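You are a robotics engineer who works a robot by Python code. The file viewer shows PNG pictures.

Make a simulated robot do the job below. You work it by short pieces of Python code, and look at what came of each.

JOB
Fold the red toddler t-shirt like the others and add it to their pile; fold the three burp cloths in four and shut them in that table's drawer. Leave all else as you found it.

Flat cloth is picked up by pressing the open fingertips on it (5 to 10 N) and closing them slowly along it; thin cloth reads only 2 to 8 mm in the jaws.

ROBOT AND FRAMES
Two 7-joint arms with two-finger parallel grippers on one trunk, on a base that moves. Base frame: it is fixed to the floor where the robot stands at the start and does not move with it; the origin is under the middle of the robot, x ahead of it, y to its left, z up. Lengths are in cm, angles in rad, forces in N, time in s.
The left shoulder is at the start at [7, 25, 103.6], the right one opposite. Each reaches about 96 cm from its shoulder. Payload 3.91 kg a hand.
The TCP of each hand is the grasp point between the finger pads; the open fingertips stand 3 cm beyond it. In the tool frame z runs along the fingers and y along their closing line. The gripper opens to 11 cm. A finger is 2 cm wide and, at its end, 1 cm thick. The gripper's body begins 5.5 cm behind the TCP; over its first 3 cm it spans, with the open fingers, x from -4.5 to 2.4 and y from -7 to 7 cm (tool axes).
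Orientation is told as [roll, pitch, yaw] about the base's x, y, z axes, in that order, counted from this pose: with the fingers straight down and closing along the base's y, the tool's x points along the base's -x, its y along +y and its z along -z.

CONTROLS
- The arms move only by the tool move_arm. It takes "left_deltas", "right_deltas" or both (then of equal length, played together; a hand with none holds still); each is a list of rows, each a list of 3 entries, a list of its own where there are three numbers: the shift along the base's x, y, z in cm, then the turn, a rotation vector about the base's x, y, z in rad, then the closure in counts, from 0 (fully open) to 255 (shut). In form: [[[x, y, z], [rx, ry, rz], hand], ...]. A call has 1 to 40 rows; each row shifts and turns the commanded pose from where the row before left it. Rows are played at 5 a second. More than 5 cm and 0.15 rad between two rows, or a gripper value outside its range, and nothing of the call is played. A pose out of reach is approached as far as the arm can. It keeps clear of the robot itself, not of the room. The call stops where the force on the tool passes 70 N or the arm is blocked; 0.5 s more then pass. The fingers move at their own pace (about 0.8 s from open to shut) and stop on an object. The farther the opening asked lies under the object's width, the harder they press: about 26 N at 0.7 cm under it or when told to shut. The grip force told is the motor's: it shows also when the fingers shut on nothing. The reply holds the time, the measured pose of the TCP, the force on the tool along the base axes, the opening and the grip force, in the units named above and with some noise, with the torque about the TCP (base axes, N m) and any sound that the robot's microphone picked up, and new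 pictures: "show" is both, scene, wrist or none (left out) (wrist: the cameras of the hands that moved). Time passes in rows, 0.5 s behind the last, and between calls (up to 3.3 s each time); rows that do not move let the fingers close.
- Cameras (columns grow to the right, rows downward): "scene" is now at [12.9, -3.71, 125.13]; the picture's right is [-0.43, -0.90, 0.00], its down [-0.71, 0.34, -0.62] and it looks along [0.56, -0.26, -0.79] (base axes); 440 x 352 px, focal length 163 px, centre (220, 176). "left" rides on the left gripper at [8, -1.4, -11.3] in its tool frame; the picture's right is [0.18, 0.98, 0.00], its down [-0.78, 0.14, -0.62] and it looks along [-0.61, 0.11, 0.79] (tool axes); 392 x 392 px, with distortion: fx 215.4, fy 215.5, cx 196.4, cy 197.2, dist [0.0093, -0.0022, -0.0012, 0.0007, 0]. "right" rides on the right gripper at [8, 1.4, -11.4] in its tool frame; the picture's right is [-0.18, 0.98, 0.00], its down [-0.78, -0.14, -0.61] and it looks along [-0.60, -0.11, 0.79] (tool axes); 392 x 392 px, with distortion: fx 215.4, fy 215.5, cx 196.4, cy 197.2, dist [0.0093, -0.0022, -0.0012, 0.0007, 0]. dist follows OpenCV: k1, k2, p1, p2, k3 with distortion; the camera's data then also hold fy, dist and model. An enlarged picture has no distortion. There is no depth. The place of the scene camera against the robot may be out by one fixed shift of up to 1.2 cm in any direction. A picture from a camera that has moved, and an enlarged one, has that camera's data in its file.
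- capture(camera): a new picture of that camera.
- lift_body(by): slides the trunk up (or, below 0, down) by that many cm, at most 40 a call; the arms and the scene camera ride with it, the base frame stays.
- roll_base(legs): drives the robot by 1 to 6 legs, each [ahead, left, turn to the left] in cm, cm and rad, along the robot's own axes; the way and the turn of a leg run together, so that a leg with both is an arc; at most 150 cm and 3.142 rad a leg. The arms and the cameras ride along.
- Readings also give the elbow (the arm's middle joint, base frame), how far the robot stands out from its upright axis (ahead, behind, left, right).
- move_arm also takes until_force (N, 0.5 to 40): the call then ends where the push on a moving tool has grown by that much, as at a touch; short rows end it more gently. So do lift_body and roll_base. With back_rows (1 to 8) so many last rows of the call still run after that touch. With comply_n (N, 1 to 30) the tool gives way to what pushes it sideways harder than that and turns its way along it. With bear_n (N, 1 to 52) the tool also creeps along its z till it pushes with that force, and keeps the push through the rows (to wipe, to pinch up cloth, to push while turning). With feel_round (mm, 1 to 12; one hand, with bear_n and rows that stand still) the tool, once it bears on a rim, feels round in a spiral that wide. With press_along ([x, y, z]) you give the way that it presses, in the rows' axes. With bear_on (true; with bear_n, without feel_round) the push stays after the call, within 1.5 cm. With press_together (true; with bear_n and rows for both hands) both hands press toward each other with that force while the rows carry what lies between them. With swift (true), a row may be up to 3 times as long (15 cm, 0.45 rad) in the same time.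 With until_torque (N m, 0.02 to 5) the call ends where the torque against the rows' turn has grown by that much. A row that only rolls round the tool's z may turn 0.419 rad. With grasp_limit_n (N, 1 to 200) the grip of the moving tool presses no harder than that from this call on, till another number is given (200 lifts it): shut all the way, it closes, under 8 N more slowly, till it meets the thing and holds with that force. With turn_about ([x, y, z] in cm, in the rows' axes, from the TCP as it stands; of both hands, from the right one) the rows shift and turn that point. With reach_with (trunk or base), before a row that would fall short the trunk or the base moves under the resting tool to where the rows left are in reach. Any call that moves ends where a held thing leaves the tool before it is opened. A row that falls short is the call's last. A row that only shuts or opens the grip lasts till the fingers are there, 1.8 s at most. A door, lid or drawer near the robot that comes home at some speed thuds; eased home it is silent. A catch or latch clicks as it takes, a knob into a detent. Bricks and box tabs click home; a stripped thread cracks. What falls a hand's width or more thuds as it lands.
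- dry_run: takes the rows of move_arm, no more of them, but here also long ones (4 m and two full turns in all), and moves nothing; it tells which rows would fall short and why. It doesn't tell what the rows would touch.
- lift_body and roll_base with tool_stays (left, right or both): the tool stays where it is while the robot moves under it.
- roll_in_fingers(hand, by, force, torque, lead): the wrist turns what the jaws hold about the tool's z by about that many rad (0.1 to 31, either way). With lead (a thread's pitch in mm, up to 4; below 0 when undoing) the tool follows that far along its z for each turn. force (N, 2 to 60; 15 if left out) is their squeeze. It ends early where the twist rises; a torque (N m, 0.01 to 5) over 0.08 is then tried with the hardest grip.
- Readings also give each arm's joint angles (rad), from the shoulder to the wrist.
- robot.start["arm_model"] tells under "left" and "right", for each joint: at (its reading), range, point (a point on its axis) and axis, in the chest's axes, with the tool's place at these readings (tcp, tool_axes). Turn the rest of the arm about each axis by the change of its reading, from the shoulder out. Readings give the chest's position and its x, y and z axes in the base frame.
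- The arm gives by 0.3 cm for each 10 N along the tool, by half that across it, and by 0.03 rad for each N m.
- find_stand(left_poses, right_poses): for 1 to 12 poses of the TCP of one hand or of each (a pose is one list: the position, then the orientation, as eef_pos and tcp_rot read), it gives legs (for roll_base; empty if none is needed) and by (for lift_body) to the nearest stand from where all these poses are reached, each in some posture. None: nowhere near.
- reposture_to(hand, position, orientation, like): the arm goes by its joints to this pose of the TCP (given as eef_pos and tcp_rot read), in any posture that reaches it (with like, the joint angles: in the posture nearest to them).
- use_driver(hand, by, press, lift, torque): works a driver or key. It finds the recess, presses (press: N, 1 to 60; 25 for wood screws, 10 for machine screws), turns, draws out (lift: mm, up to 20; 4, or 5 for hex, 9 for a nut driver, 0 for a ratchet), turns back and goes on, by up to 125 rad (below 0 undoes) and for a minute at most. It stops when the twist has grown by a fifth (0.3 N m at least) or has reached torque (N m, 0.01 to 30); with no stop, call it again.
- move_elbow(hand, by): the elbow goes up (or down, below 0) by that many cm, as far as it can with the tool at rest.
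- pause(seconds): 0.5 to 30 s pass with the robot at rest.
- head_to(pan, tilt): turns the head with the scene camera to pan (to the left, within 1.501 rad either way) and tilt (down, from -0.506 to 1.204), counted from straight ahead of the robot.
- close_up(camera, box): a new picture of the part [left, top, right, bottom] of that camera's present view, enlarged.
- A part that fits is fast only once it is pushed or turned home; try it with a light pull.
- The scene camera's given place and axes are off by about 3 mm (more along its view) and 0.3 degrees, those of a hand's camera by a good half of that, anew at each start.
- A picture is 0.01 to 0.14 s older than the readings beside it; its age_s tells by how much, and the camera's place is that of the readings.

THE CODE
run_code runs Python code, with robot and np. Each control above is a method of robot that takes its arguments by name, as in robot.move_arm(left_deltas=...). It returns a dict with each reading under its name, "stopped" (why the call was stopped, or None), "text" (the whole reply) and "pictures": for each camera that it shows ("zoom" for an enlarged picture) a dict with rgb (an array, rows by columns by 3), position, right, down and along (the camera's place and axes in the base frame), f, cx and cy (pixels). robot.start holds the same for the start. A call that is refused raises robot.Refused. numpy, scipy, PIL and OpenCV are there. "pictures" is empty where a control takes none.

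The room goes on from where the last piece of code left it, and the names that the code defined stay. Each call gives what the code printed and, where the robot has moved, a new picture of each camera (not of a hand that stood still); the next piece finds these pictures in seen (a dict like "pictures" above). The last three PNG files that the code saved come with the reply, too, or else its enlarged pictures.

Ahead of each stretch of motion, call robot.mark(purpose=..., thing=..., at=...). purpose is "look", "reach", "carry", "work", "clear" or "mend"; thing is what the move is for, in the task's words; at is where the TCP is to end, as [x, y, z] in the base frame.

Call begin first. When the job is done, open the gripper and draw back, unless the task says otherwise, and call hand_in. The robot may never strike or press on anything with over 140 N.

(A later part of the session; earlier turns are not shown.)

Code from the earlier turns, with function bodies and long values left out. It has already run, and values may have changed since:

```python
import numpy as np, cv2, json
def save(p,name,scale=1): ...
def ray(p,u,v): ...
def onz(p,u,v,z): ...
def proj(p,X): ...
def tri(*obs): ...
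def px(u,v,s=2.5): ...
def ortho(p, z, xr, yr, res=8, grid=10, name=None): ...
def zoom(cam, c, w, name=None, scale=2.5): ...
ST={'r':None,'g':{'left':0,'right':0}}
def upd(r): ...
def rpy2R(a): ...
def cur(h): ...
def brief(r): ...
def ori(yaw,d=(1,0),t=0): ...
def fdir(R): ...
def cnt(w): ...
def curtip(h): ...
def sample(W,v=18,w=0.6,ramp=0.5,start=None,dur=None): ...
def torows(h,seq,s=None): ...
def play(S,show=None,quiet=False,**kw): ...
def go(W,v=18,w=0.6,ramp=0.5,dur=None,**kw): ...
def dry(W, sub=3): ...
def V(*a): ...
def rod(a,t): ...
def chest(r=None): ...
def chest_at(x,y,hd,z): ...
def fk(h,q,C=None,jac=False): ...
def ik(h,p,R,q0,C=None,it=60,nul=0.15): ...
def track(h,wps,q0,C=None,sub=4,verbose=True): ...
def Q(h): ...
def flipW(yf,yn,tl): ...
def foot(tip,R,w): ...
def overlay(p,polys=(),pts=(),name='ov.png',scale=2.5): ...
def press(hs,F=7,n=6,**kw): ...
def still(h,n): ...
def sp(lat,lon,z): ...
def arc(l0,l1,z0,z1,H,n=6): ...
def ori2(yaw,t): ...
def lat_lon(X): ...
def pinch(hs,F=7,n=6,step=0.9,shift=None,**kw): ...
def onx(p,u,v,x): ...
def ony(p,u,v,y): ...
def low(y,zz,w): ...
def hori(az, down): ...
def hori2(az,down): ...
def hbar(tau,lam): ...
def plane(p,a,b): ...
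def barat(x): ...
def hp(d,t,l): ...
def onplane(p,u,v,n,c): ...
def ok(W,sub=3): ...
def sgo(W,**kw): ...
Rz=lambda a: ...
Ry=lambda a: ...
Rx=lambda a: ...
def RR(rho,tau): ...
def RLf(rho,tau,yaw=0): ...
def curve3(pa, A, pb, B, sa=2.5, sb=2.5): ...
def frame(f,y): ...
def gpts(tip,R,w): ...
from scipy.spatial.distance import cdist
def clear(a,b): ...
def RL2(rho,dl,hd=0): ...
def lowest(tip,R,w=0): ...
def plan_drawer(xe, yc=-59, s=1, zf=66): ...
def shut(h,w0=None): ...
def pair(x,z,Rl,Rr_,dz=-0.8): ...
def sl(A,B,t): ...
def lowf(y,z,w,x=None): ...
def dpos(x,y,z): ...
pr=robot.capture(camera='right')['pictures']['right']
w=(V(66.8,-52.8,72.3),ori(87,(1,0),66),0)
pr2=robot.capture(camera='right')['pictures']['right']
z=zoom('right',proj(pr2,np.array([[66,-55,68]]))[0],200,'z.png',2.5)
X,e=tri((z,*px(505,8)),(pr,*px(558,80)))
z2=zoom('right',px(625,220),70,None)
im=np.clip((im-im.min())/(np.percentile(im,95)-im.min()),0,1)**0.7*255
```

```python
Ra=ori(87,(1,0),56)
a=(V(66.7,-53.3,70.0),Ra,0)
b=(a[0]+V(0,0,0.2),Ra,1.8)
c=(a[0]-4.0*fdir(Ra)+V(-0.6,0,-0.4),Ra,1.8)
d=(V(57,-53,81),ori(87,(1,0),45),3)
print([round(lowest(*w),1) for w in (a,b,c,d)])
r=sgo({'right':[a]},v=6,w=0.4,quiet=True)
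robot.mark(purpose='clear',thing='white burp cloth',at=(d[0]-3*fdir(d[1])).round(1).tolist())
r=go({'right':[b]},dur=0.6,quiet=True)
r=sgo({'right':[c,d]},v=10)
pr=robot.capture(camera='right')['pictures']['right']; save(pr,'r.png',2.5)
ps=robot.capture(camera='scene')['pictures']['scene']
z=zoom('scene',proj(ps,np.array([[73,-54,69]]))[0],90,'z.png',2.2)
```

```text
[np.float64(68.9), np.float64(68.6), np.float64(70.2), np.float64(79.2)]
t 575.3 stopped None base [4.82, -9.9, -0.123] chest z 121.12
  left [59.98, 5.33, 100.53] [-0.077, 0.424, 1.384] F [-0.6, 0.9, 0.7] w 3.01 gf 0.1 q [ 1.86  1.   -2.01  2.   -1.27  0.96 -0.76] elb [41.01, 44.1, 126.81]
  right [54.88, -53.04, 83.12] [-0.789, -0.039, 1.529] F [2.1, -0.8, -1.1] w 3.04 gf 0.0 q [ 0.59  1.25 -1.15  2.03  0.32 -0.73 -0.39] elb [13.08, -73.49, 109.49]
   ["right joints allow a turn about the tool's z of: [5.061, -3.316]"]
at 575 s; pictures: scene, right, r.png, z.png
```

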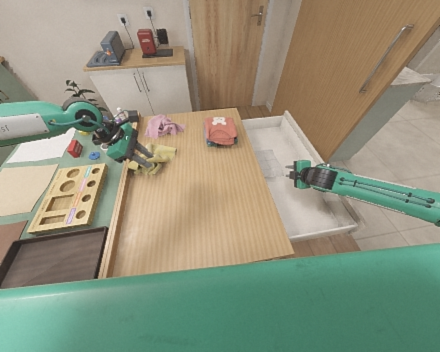

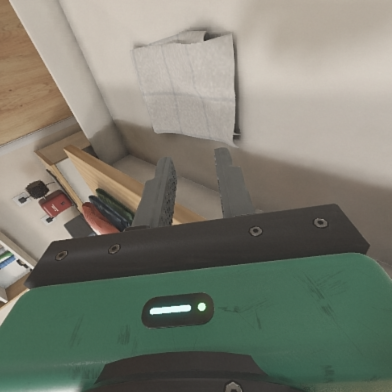

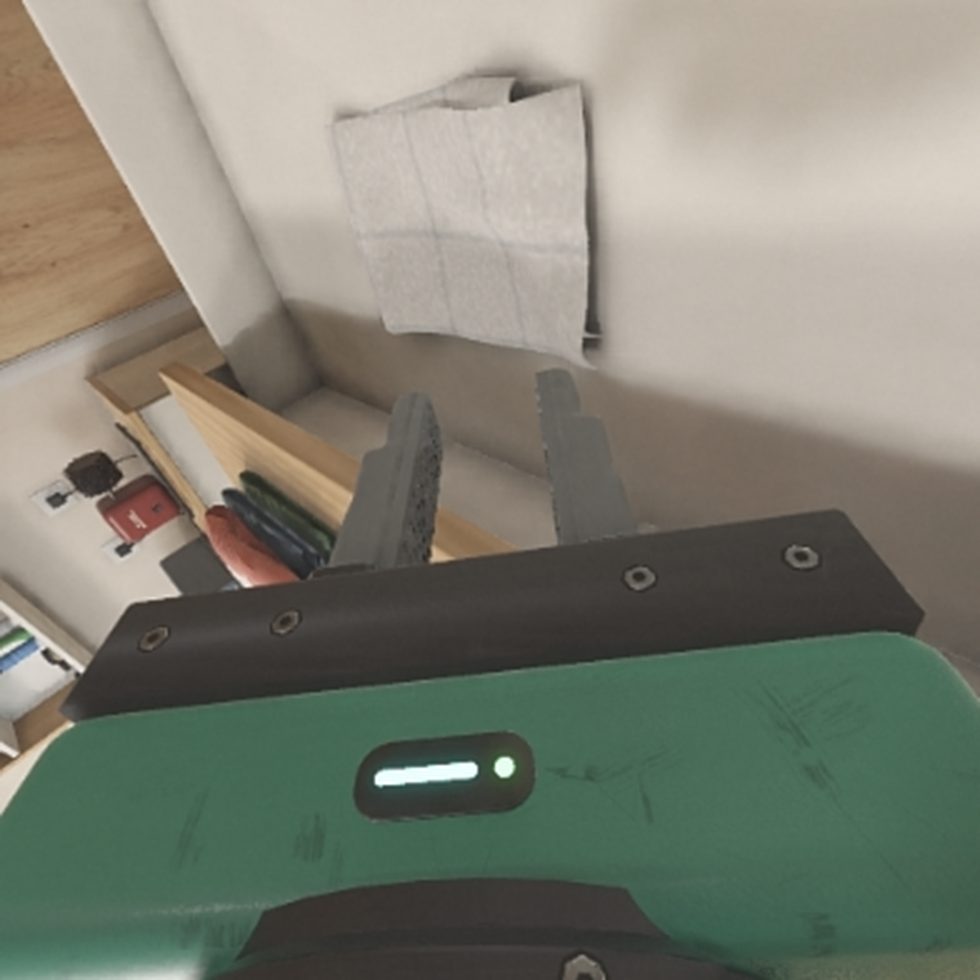

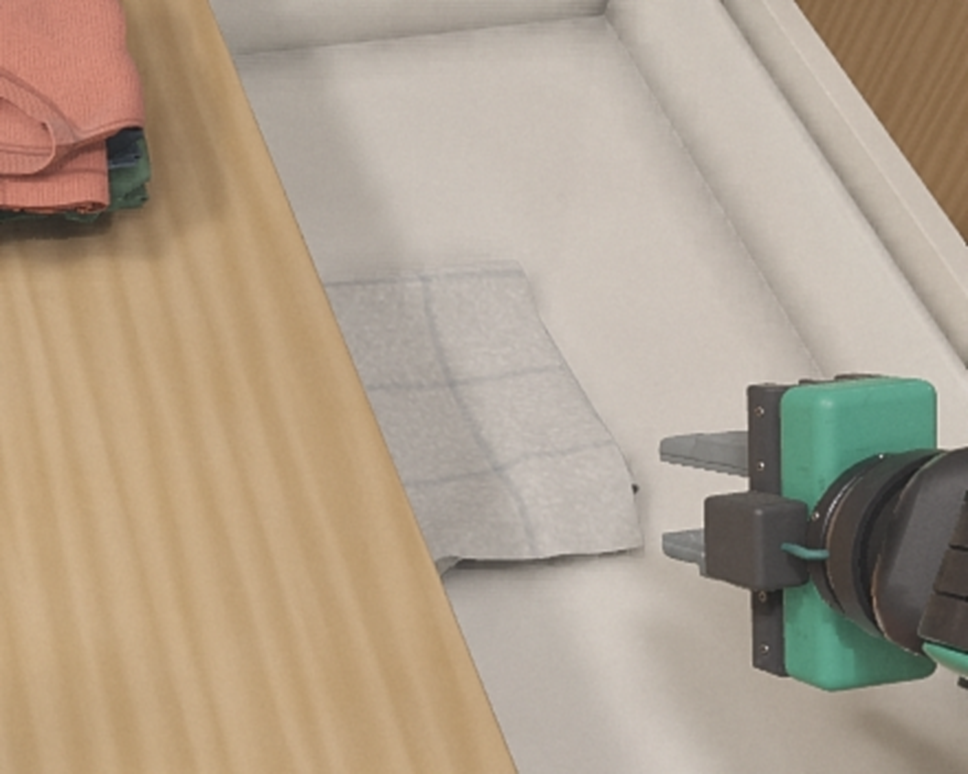

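```python
print(pr['position'])
for n,(u,v) in dict(lowR=(514,78),topR=(581,85),topL=(594,366),inL=(600,338),foldR=(334,124),foldL=(387,332)).items():
    print(n,[onz(pr,*px(u,v),zz).round(1) for zz in (66.5,67.5,68.5,69.5)])
print('topR',tri((pr,*px(581,85)),(z,*px(640,548,2.2))))
print('foldR',tri((pr,*px(334,124)),(z,*px(522,261,2.2))))
print('lowR',tri((pr,*px(514,78)),(z,*px(637,487,2.2))))
zz=zoom('right',px(480,220),140,'z.png',2.5)
ortho(zz,68,(56,92),(-68,-40),res=22,grid=5,name='o.png');
```

```text
[ 45.47 -60.82  89.74]
lowR [array([ 67.6, -60.4,  66.5]), array([ 66.6, -60.4,  67.5]), array([ 65.7, -60.4,  68.5]), array([ 64.7, -60.4,  69.5])]
topR [array([ 63.8, -59.5,  66.5]), array([ 63. , -59.5,  67.5]), array([ 62.2, -59.6,  68.5]), array([ 61.4, -59.7,  69.5])]
topL [array([ 65. , -46. ,  66.5]), array([ 64.2, -46.6,  67.5]), array([ 63.4, -47.2,  68.5]), array([ 62.5, -47.9,  69.5])]
inL [array([ 64.3, -47.8,  66.5]), array([ 63.5, -48.4,  67.5]), array([ 62.7, -48.9,  68.5]), array([ 61.9, -49.5,  69.5])]
foldR [array([ 84.6, -60.6,  66.5]), array([ 82.9, -60.6,  67.5]), array([ 81.2, -60.7,  68.5]), array([ 79.5, -60.7,  69.5])]
foldL [array([ 87.7, -45.5,  66.5]), array([ 85.9, -46.2,  67.5]), array([ 84. , -46.9,  68.5]), array([ 82.2, -47.5,  69.5])]
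topR (array([ 63.23, -59.42,  66.55]), [0.39, 0.39])
foldR (array([ 82.89, -60.71,  67.62]), [0.12, 0.12])
lowR (array([ 66.2 , -60.31,  67.61]), [0.25, 0.25])
at 575 s; pictures: z.png, o.png
```

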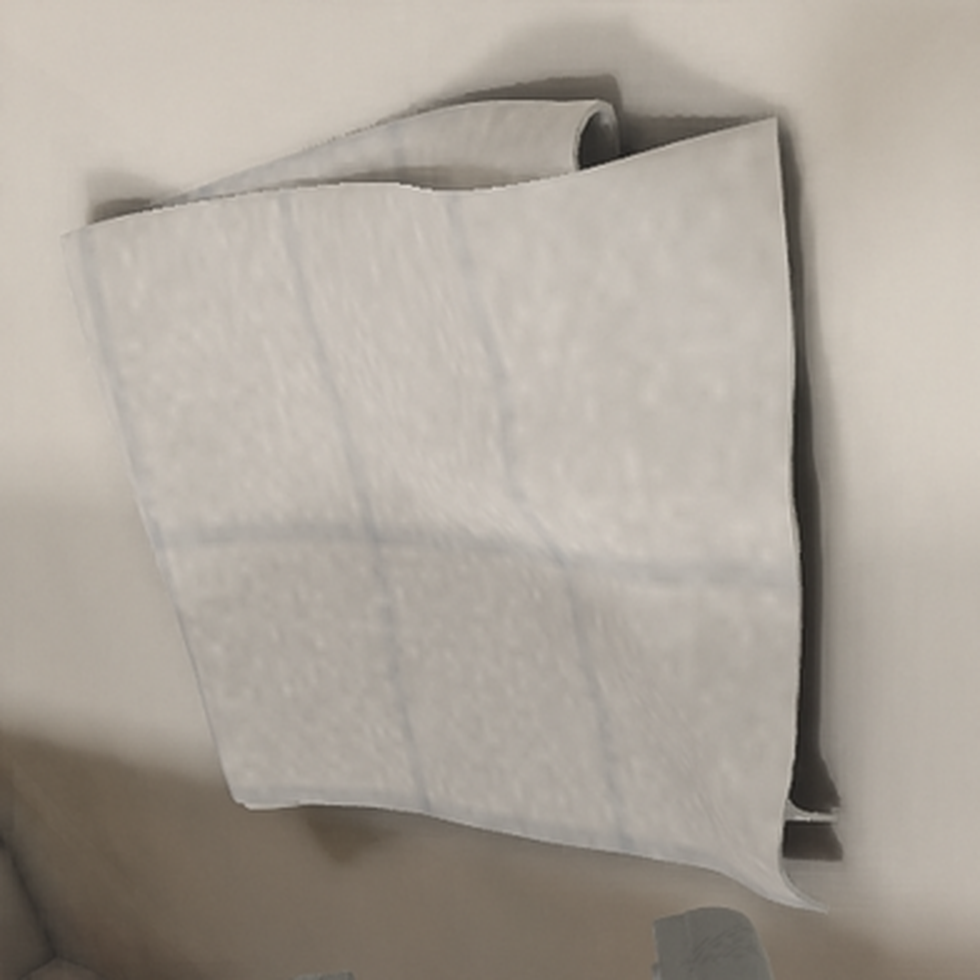

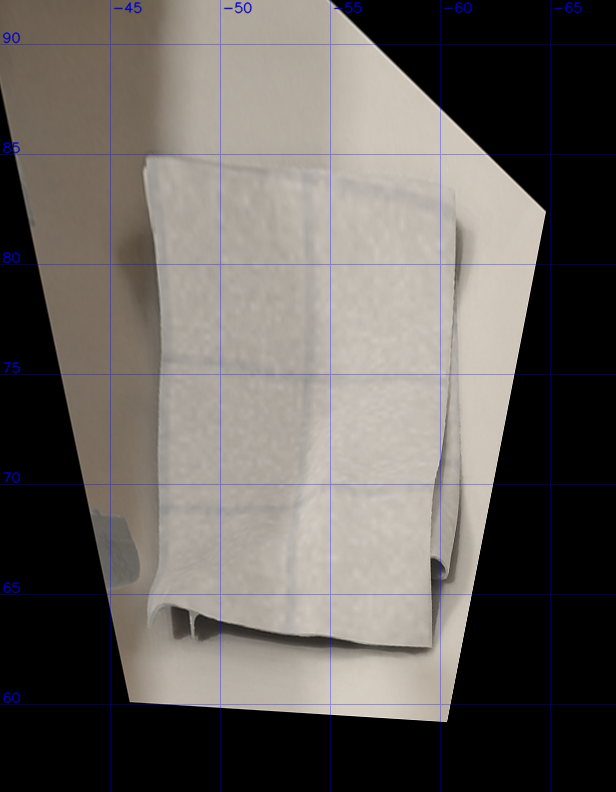

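```python
pl=robot.capture(camera='left')['pictures']['left']; save(pl,'l.png',2.5)
ps=robot.capture(camera='scene')['pictures']['scene']
zs=zoom('scene',proj(ps,np.array([[80,8,82]]))[0],75,'zs.png',2.2)
print(pl['position'],proj(pl,np.array([[80,8,82]])))
zl=zoom('left',proj(pl,np.array([[79,8,82]]))[0],200,'zl.png',2.5)
```

```text
[ 60.06   2.73 114.22] [[ 62.26 180.74]]
at 575 s; pictures: l.png, zs.png, zl.png
```

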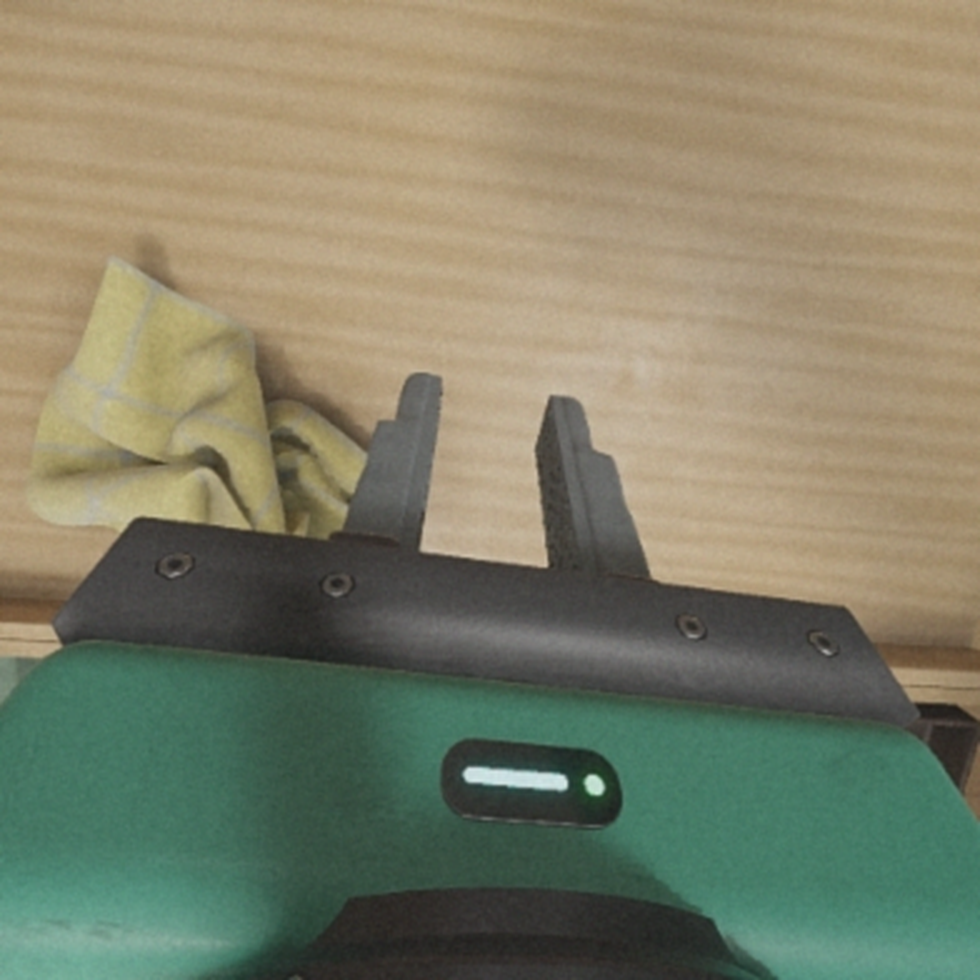

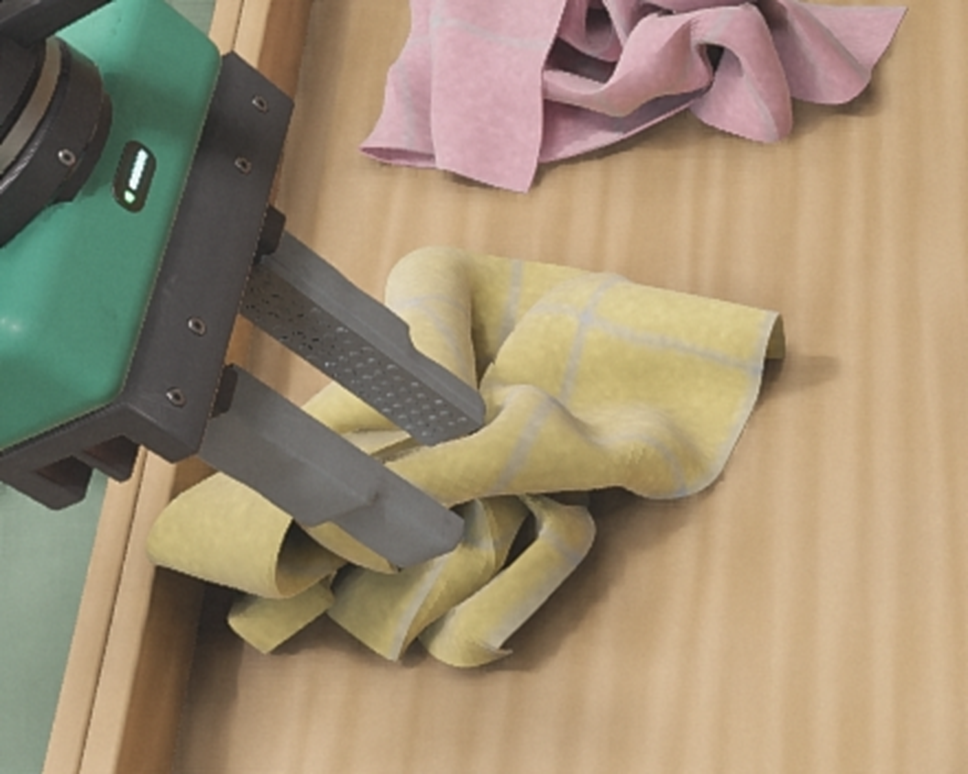

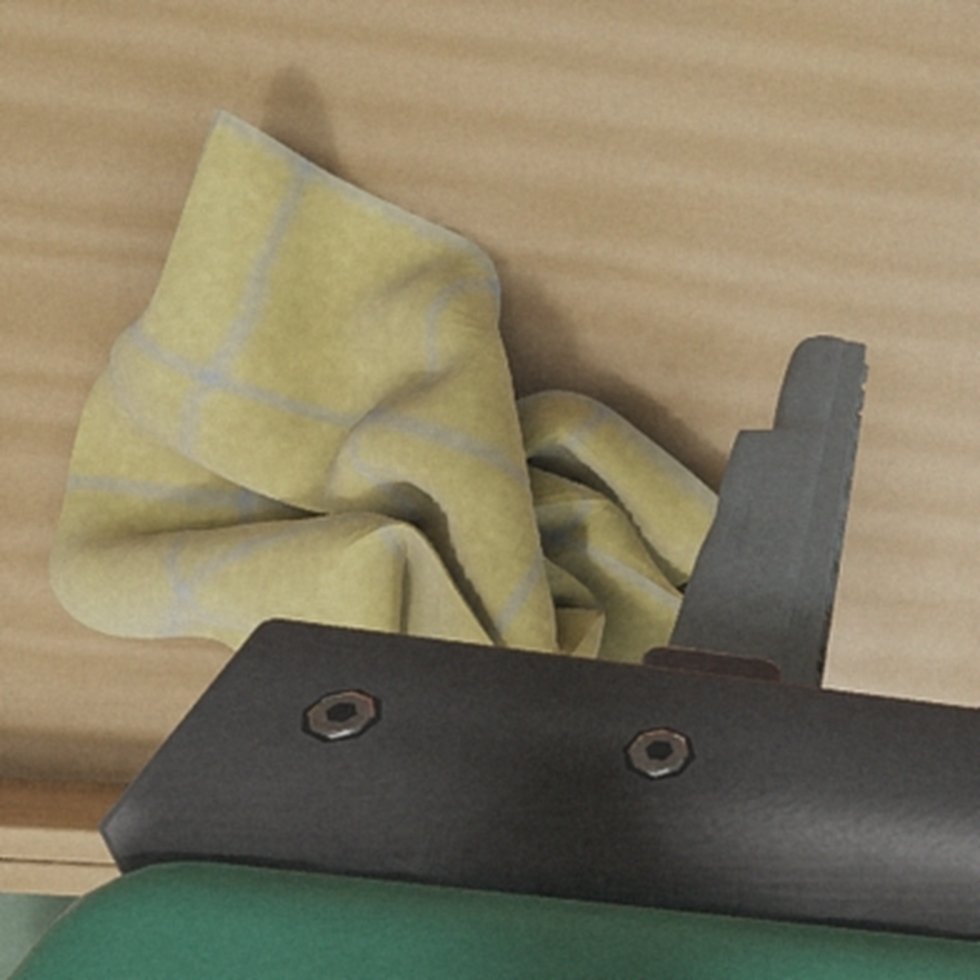

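```python
a=(V(56,-47,93),ori(87,(1,0.8),48),3)
b=(V(58,-34,104),ori(80,(0.2,1),68),2.8)
robot.mark(purpose='reach',thing='yellow burp cloth (second corner)',at=(b[0]-3*fdir(b[1])).round(1).tolist())
r=sgo({'right':[a,b]},v=18,w=0.7)
pr=robot.capture(camera='right')['pictures']['right']; save(pr,'r.png',2.5); print(pr['position'])
zr=zoom('right',proj(pr,np.array([[77,7,82]]))[0],110,'zr.png',2.5)
```

```text
t 578.2 stopped None base [4.82, -9.91, -0.123] chest z 121.11
  left [59.95, 5.35, 100.54] [-0.079, 0.424, 1.384] F [-0.6, 0.7, 0.8] w 3.01 gf 0.0 q [ 1.86  1.   -2.01  2.01 -1.28  0.96 -0.76] elb [40.92, 44.09, 126.81]
  right [57.46, -36.66, 105.15] [-0.066, -1.187, 1.447] F [1.0, 0.4, -3.5] w 2.74 gf 0.1 q [ 0.95  1.09 -1.01  1.86  2.33 -0.92 -1.19] elb [21.28, -71.9, 110.4]
   ["right joints allow a turn about the tool's z of: [4.538, -1.92]"]
[ 53.65 -49.66 101.92]
at 578 s; pictures: scene, right, r.png, zr.png
```

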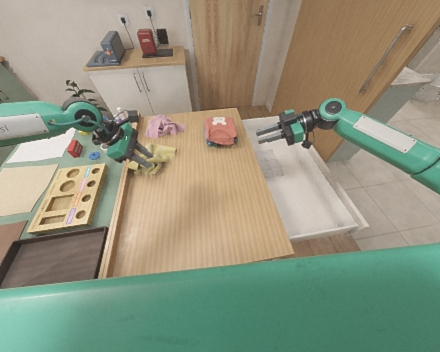

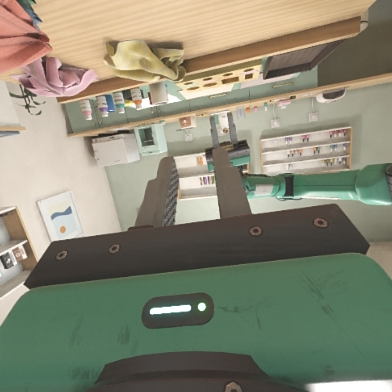

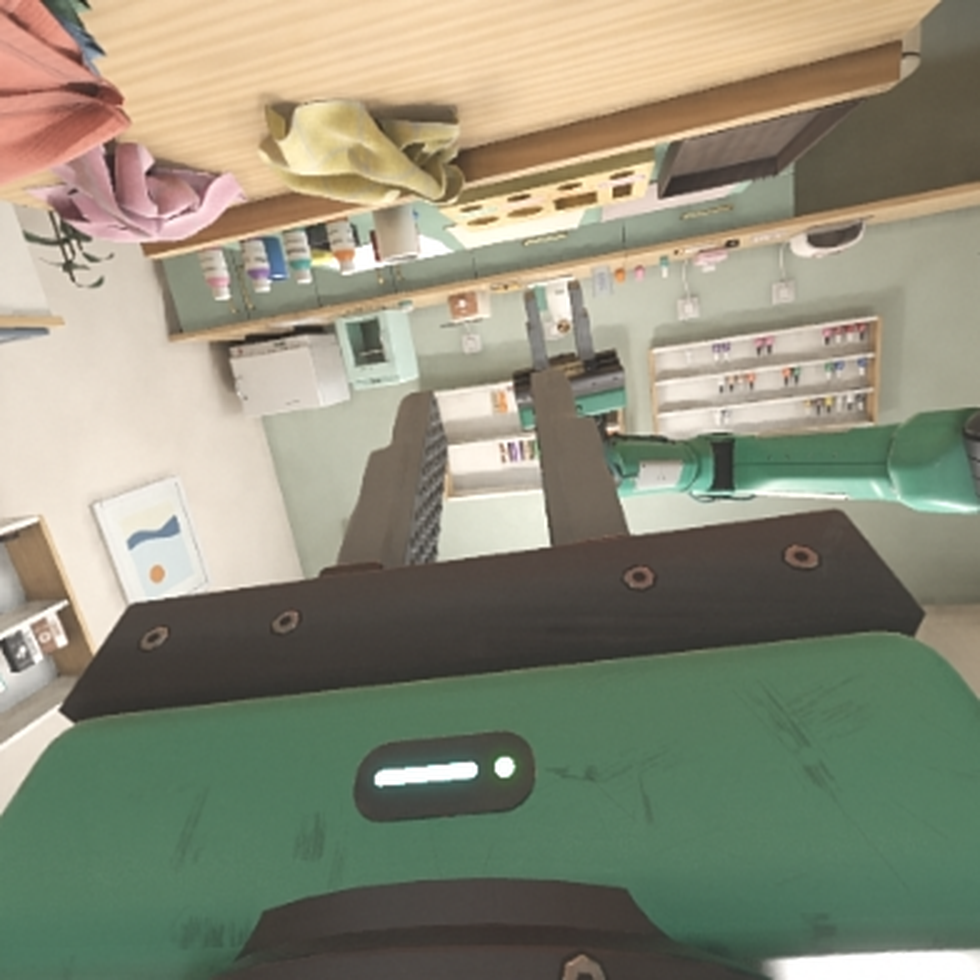

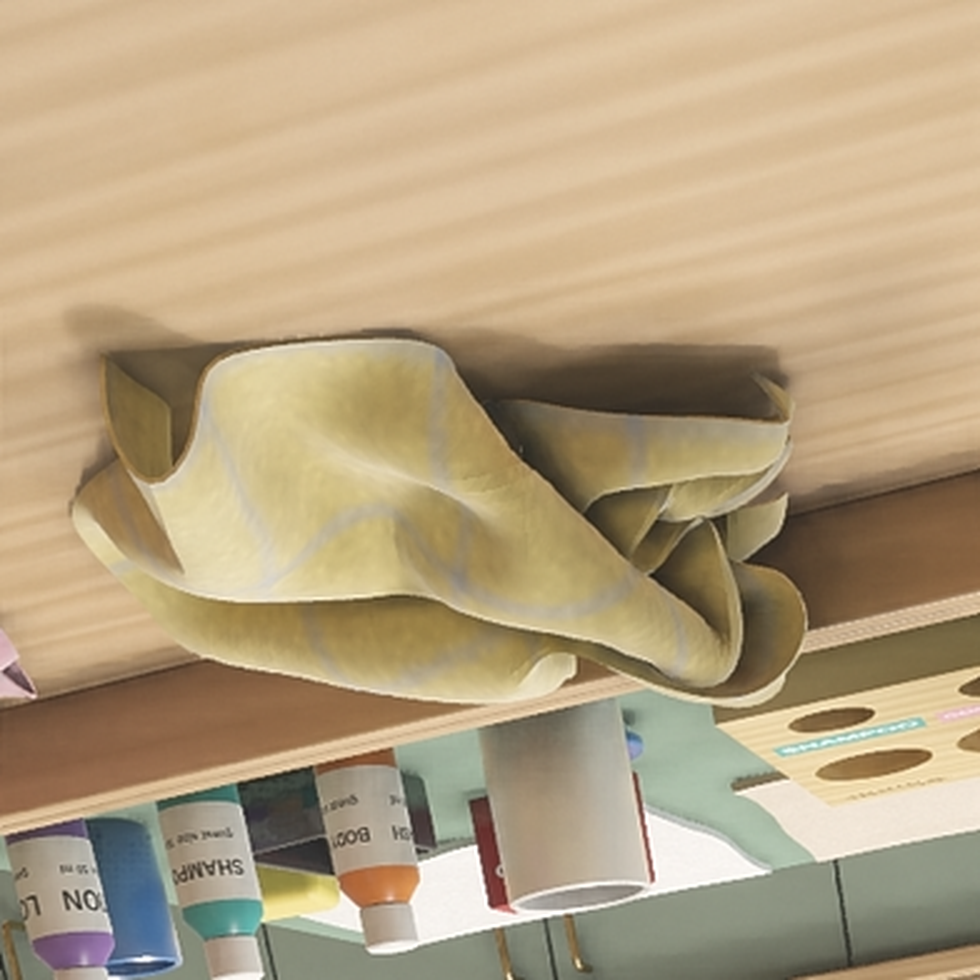

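```python
for n,(a,b) in dict(archC=((105,355),(783,358)),ridge=((160,482),(778,313)),A=((757,373),(512,652)),Abend=((793,420),(497,648)),B=((790,445),(400,660)),C=((786,493),(268,653)),C2=((728,515),(333,600)),C3=((780,530),(229,618))).items():
    X,e=tri((zr,*px(*a)),(zs,*px(*b,2.2))); print(n,X.round(1),e)
z1=zoom('scene',proj(ps,np.array([[70,12,82]]))[0],40,'z1.png',2.2)
z2=zoom('right',proj(pr,np.array([[70,11,82]]))[0],45,None); save(np.ascontiguousarray(z2['rgb'][::-1,::-1]),'z2.png',2.5)
```

```text
archC [81.7 -3.  80.4] [0.4, 0.4]
ridge [80.9 -3.4 83.4] [0.25, 0.25]
A [69.   7.7 80.3] [0.4, 0.4]
Abend [68.2  7.8 81.6] [0.37, 0.37]
B [69.3 11.6 80.8] [0.51, 0.51]
C [70.9 16.4 80.4] [0.48, 0.48]
C2 [72.1 13.8 81.4] [0.51, 0.51]
C3 [71.8 17.4 81.2] [0.19, 0.19]
at 578 s; pictures: z1.png, z2.png
```

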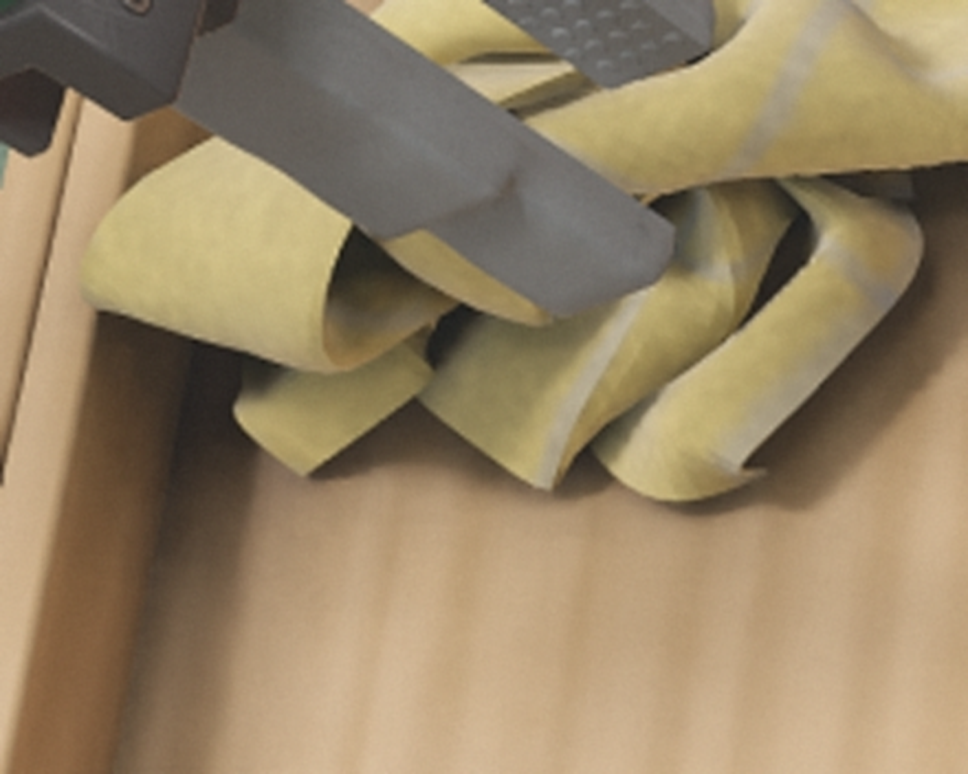

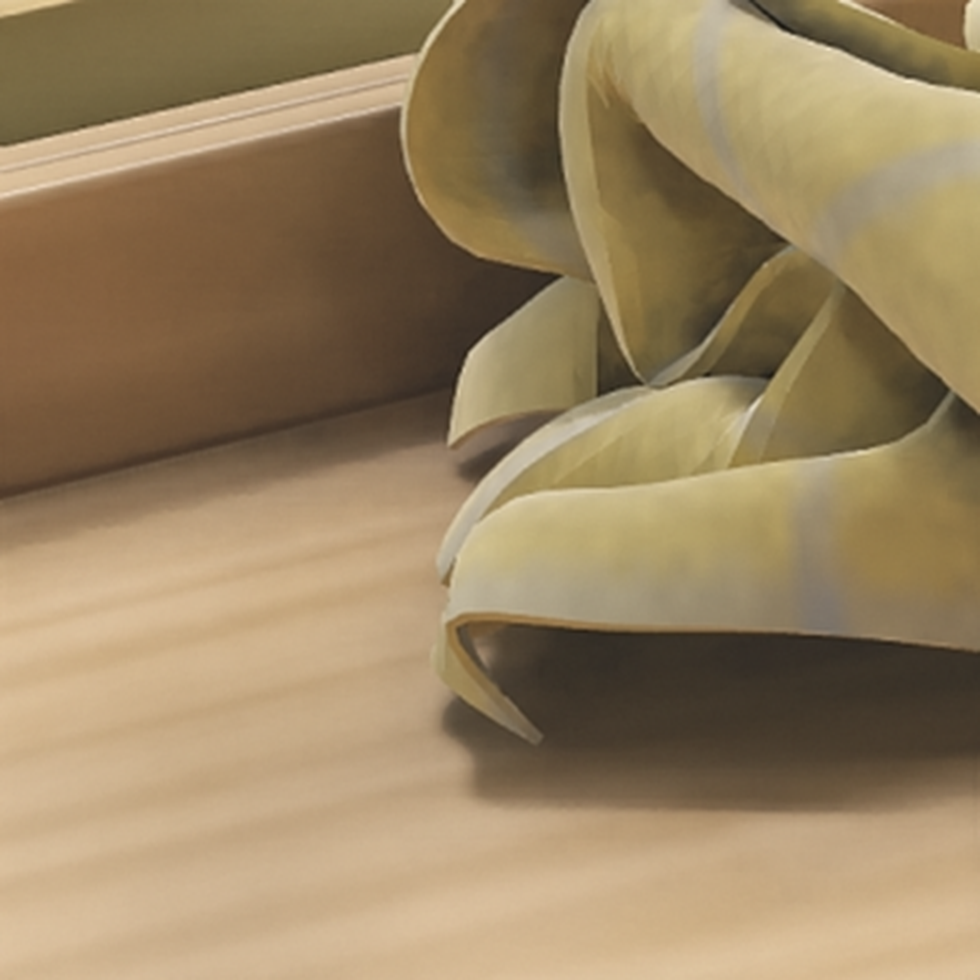

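```python
print('bottom edge',[onz(zr,*px(170,405),zz).round(1) for zz in (80.2,80.6,81)])
print('corner',onz(zr,*px(105,355),80.3).round(1), onz(zs,*px(783,358,2.2),80.3).round(1))
print('ridge end (r,l)',tri((zr,*px(160,482)),(zl,*px(220,112))))
print('line1',tri((zr,*px(210,385)),(zl,*px(302,168))),tri((zr,*px(210,385)),(zs,*px(760,368,2.2))))
print('line2',tri((zr,*px(440,352)),(zl,*px(490,275))))
print('cross',tri((zr,*px(268,580)),(zl,*px(208,377))))
print('ridge far',tri((zr,*px(200,598)),(zl,*px(130,330))))
z2=zoom('right',proj(pr,np.array([[80.5,-2,82]]))[0],40,None); save(np.ascontiguousarray(z2['rgb'][::-1,::-1]),'z2.png',2.5)
q0=ST['r']['left_joint angles']
for az,tl in((67,50),(60,50),(75,50),(50,50),(67,42)):
    R=ori(az,(np.cos(np.radians(az)),np.sin(np.radians(az))),tl); tip=V(81.3,-1,81.4)
    print(az,tl,'low',lowest(tip,R,2).round(1))
    track('left',[curtip('left'),(tip-7*fdir(R)+V(0,0,3),R),(tip,R)],q0)
print([ (j['range']) for j in robot.start['arm_model']['left']['joints']] if 'joints' in robot.start['arm_model']['left'] else robot.start['arm_model']['left'].keys())
```

```text
bottom edge [array([83. ,  1.2, 80.2]), array([82.5,  0.2, 80.6]), array([81.9, -0.7, 81. ])]
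corner [82.4 -2.3 80.3] [81.2 -3.  80.3]
ridge end (r,l) (array([80.85, -2.87, 83.12]), [0.56, 0.56])
line1 (array([79.82, -1.65, 81.07]), [0.41, 0.41]) (array([79.83, -2.21, 81.42]), [0.1, 0.1])
line2 (array([74.93,  1.31, 80.54]), [0.55, 0.55])
cross (array([82.36,  4.3 , 83.19]), [0.67, 0.67])
ridge far (array([83.9 ,  3.  , 83.66]), [0.55, 0.55])
67 50 low 80.6
left [59.95  4.1  97.81] q [ 1.58  1.04 -1.68  2.   -1.39  1.11 -0.72] err 0.0 0.00 elbow [ 41.  45. 121.]
left [79.2  -5.94 88.9 ] q [ 1.52 -0.03 -2.08  0.95 -1.96  1.72 -0.82] err 0.0 0.00 elbow [ 54.   7. 118.]
left [81.3 -1.  81.4] q [ 1.37  0.02 -2.04  0.84 -2.12  1.62 -0.87] err 0.0 0.00 elbow [ 54.   9. 112.]
60 50 low 80.6
left [59.95  4.1  97.81] q [ 1.58  1.04 -1.68  2.   -1.39  1.11 -0.72] err 0.0 0.00 elbow [ 41.  45. 121.]
left [78.62 -5.64 88.9 ] q [ 1.55  0.03 -2.09  1.1  -2.02  1.68 -0.82] err 0.0 0.00 elbow [ 55.   9. 119.]
left [81.3 -1.  81.4] q [ 1.39  0.08 -2.05  0.96 -2.17  1.58 -0.88] err 0.0 0.00 elbow [ 54.  11. 113.]
75 50 low 80.6
left [59.95  4.1  97.81] q [ 1.58  1.04 -1.68  2.   -1.39  1.11 -0.72] err 0.0 0.00 elbow [ 41.  45. 121.]
left [79.91 -6.18 88.9 ] q [ 1.48 -0.1  -2.07  0.74 -1.92  1.76 -0.84] err 0.0 0.00 elbow [ 53.   4. 117.]
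left [81.3 -1.  81.4] q [ 1.34 -0.05 -2.01  0.66 -2.08  1.67 -0.87] err 0.0 0.00 elbow [ 53.   6. 111.]
50 50 low 80.6
left [59.95  4.1  97.81] q [ 1.58  1.04 -1.68  2.   -1.39  1.11 -0.72] err 0.0 0.00 elbow [ 41.  45. 121.]
left [77.85 -5.11 88.9 ] q [ 1.58  0.11 -2.09  1.29 -2.12  1.62 -0.85] err 0.0 0.00 elbow [ 55.  12. 120.]
left [81.3 -1.  81.4] q [ 1.42  0.15 -2.07  1.12 -2.26  1.51 -0.91] err 0.0 0.00 elbow [ 54.  14. 114.]
67 42 low 80.7
left [59.95  4.1  97.81] q [ 1.58  1.04 -1.68  2.   -1.39  1.11 -0.72] err 0.0 0.00 elbow [ 41.  45. 121.]
left [79.47 -5.31 89.6 ] q [ 1.56  0.05 -2.03  1.02 -1.9   1.66 -0.84] err 0.0 0.00 elbow [ 55.  10. 120.]
left [81.3 -1.  81.4] q [ 1.4   0.09 -1.98  0.9  -2.05  1.56 -0.89] err 0.0 0.00 elbow [ 54.  11. 113.]
dict_keys(['at', 'range', 'point', 'axis', 'slides', 'tcp', 'tool_axes'])
at 578 s; pictures: z2.png
```

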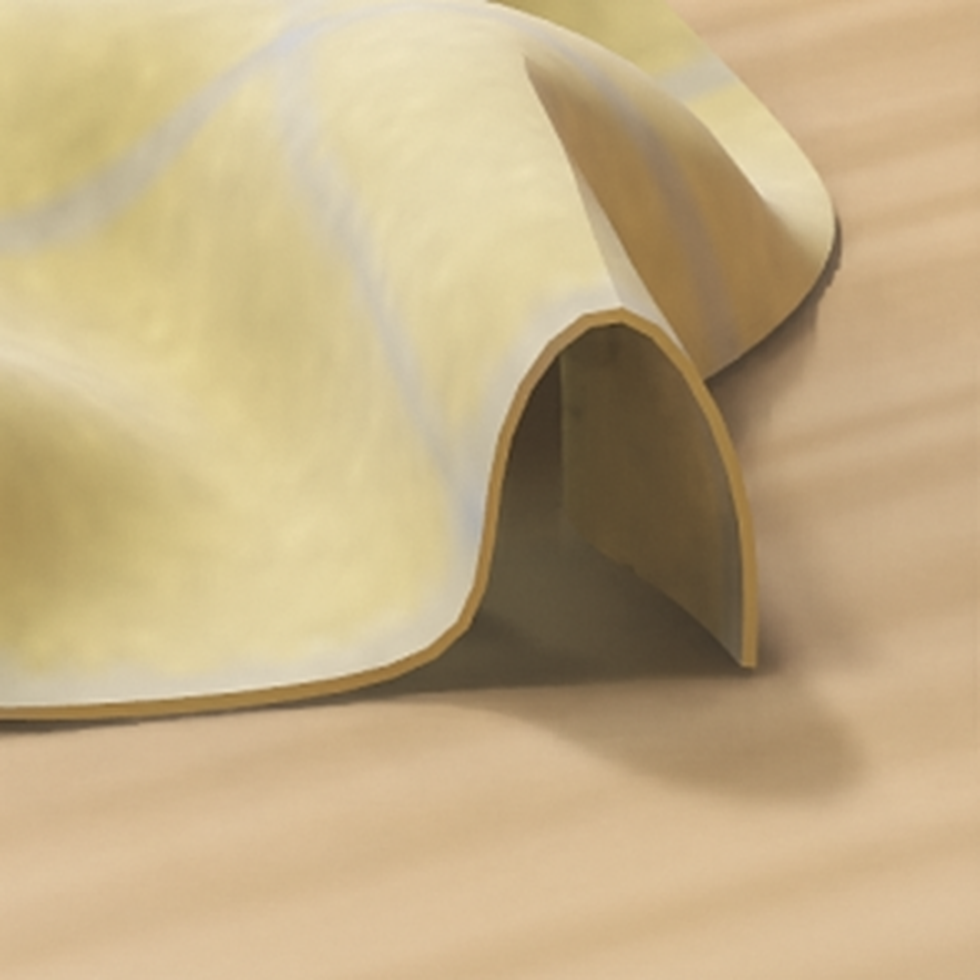

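```python
az=62; uA=V(np.cos(np.radians(az)),np.sin(np.radians(az)),0); nA=V(uA[1],-uA[0],0)
RG=ori(az,uA,50)
Cy=V(82.0,-2.7,80.3)
pre=(Cy+0.45*nA-2.6*uA+V(0,0,3.9),RG,2.2)
mid=(V(73,-4,92),sl(curtip('left')[1],RG,0.7),2.4)
g=gpts(*pre); pile=np.array([[x,y,z] for x in np.arange(77.5,99,1) for y in np.arange(-36,-18,1) for z in (80,84,88.5)])
fin=(Cy+0.45*nA+2*uA+V(0,0,.8),RG,2.2)
print('pile clearance',cdist(g,pile).min(),cdist(gpts(*fin),pile).min(),cdist(gpts(*mid),pile).min(),lowest(*fin), clear(pre,(*curtip('right'),3)))
im=ortho(ps,85,(66,104),(-42,4),res=16,grid=5,name='o.png')
```

```text
pile clearance 1.5339521910369436 1.0702676707038756 12.417269605516925 80.33395555688102 15.686625114268617
at 578 s; pictures: o.png
```

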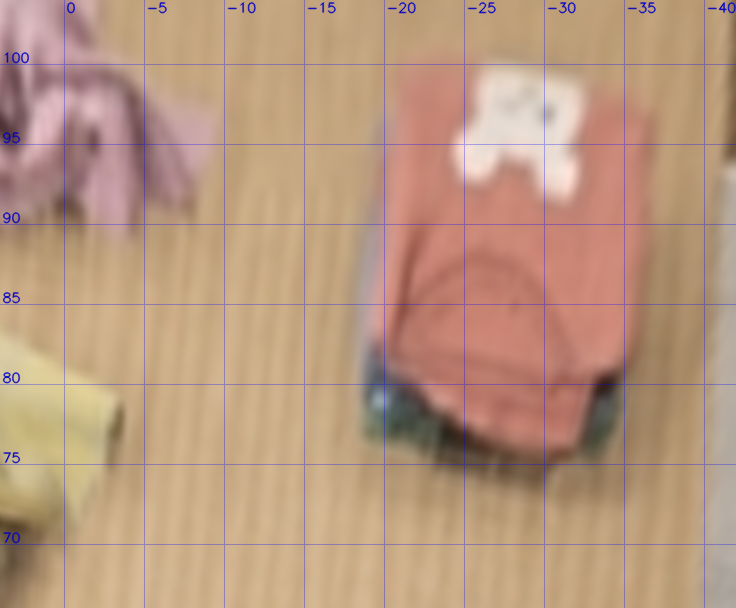

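```python
ps=robot.capture(camera='scene')['pictures']['scene']
tp,Rr_=curtip('right')
zz=zoom('scene',proj(ps,np.array([tp-12*fdir(Rr_)]))[0],70)
f=fdir(Rr_);X=Rr_.apply([-1.,0,0]);Y=Rr_.apply([0,1.,0])
box=lambda d:[tp-d*f+(9+a)*X+b*Y for a,b in((-2,-3),(-2,3),(2,3),(2,-3))]
overlay(zz,[box(12.5),box(17)],[np.array([tp]),np.array([pr['position']])],name='ov.png',scale=2.2)
```

```text
at 578 s; pictures: ov.png
```

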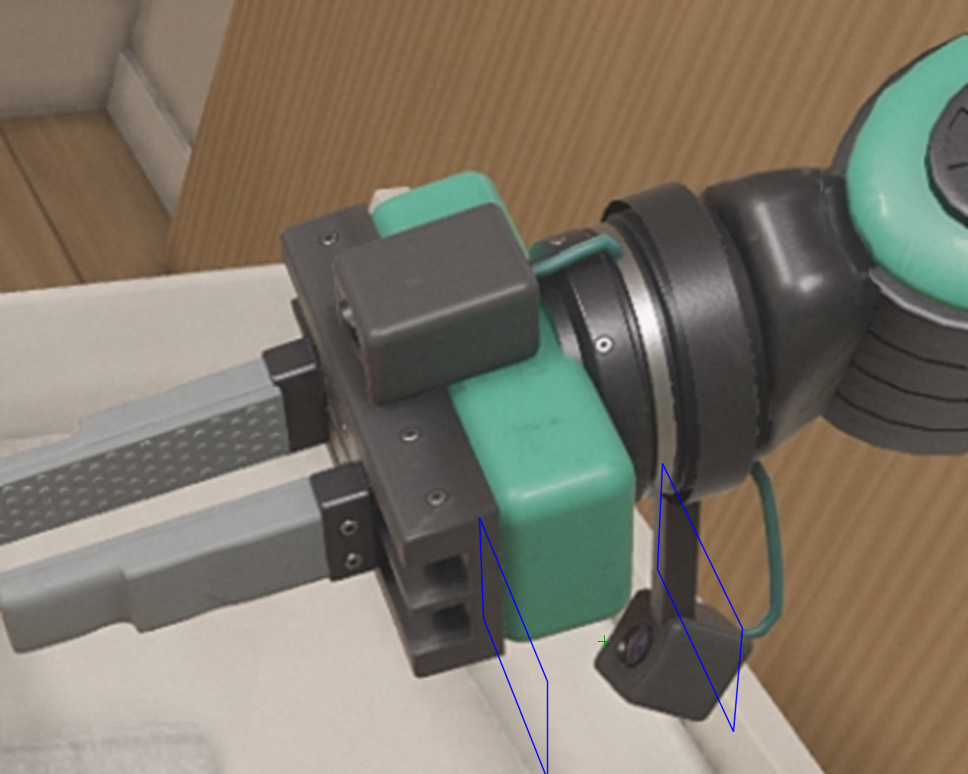

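```python
RG=ori(az,uA,52)
pre=(Cy+0.45*nA-2.6*uA+V(0,0,3.7),RG,2.2)
mid=(V(73,-3.5,92),sl(curtip('left')[1],RG,0.7),2.4)
robot.mark(purpose='reach',thing='corner of the yellow burp cloth',at=(Cy+0.45*nA+2*uA+V(0,0,.8)-3*fdir(RG)).round(1).tolist())
r=sgo({'left':[mid,pre]},v=16,w=0.6)
pl=robot.capture(camera='left')['pictures']['left']; save(pl,'l.png',2.5)
pr=robot.capture(camera='right')['pictures']['right']
zr2=zoom('right',proj(pr,np.array([[80.5,-2,83]]))[0],50,None); save(np.ascontiguousarray(zr2['rgb'][::-1,::-1]),'z2.png',2.5)
zl2=zoom('left',proj(pl,np.array([[81,-2.7,82.5]]))[0],110,None); save(np.ascontiguousarray(zl2['rgb'][::-1,::-1]),'z1.png',2.5)
```

```text
t 582.3 stopped None base [4.82, -9.91, -0.123] chest z 121.13
  left [80.13, -7.15, 85.82] [-0.002, -0.906, 1.08] F [-0.4, 1.0, 0.9] w 2.12 gf 0.1 q [ 1.48 -0.05 -2.2   0.89 -1.98  1.58 -0.84] elb [53.69, 5.91, 116.2]
  right [57.48, -36.75, 105.09] [-0.066, -1.187, 1.449] F [1.2, 0.3, -3.0] w 2.74 gf 0.0 q [ 0.95  1.09 -1.01  1.86  2.33 -0.92 -1.18] elb [21.3, -71.9, 110.5]
   ["left joints allow a turn about the tool's z of: [2.094, -4.014]"]
at 582 s; pictures: scene, left, l.png, z2.png, z1.png
```

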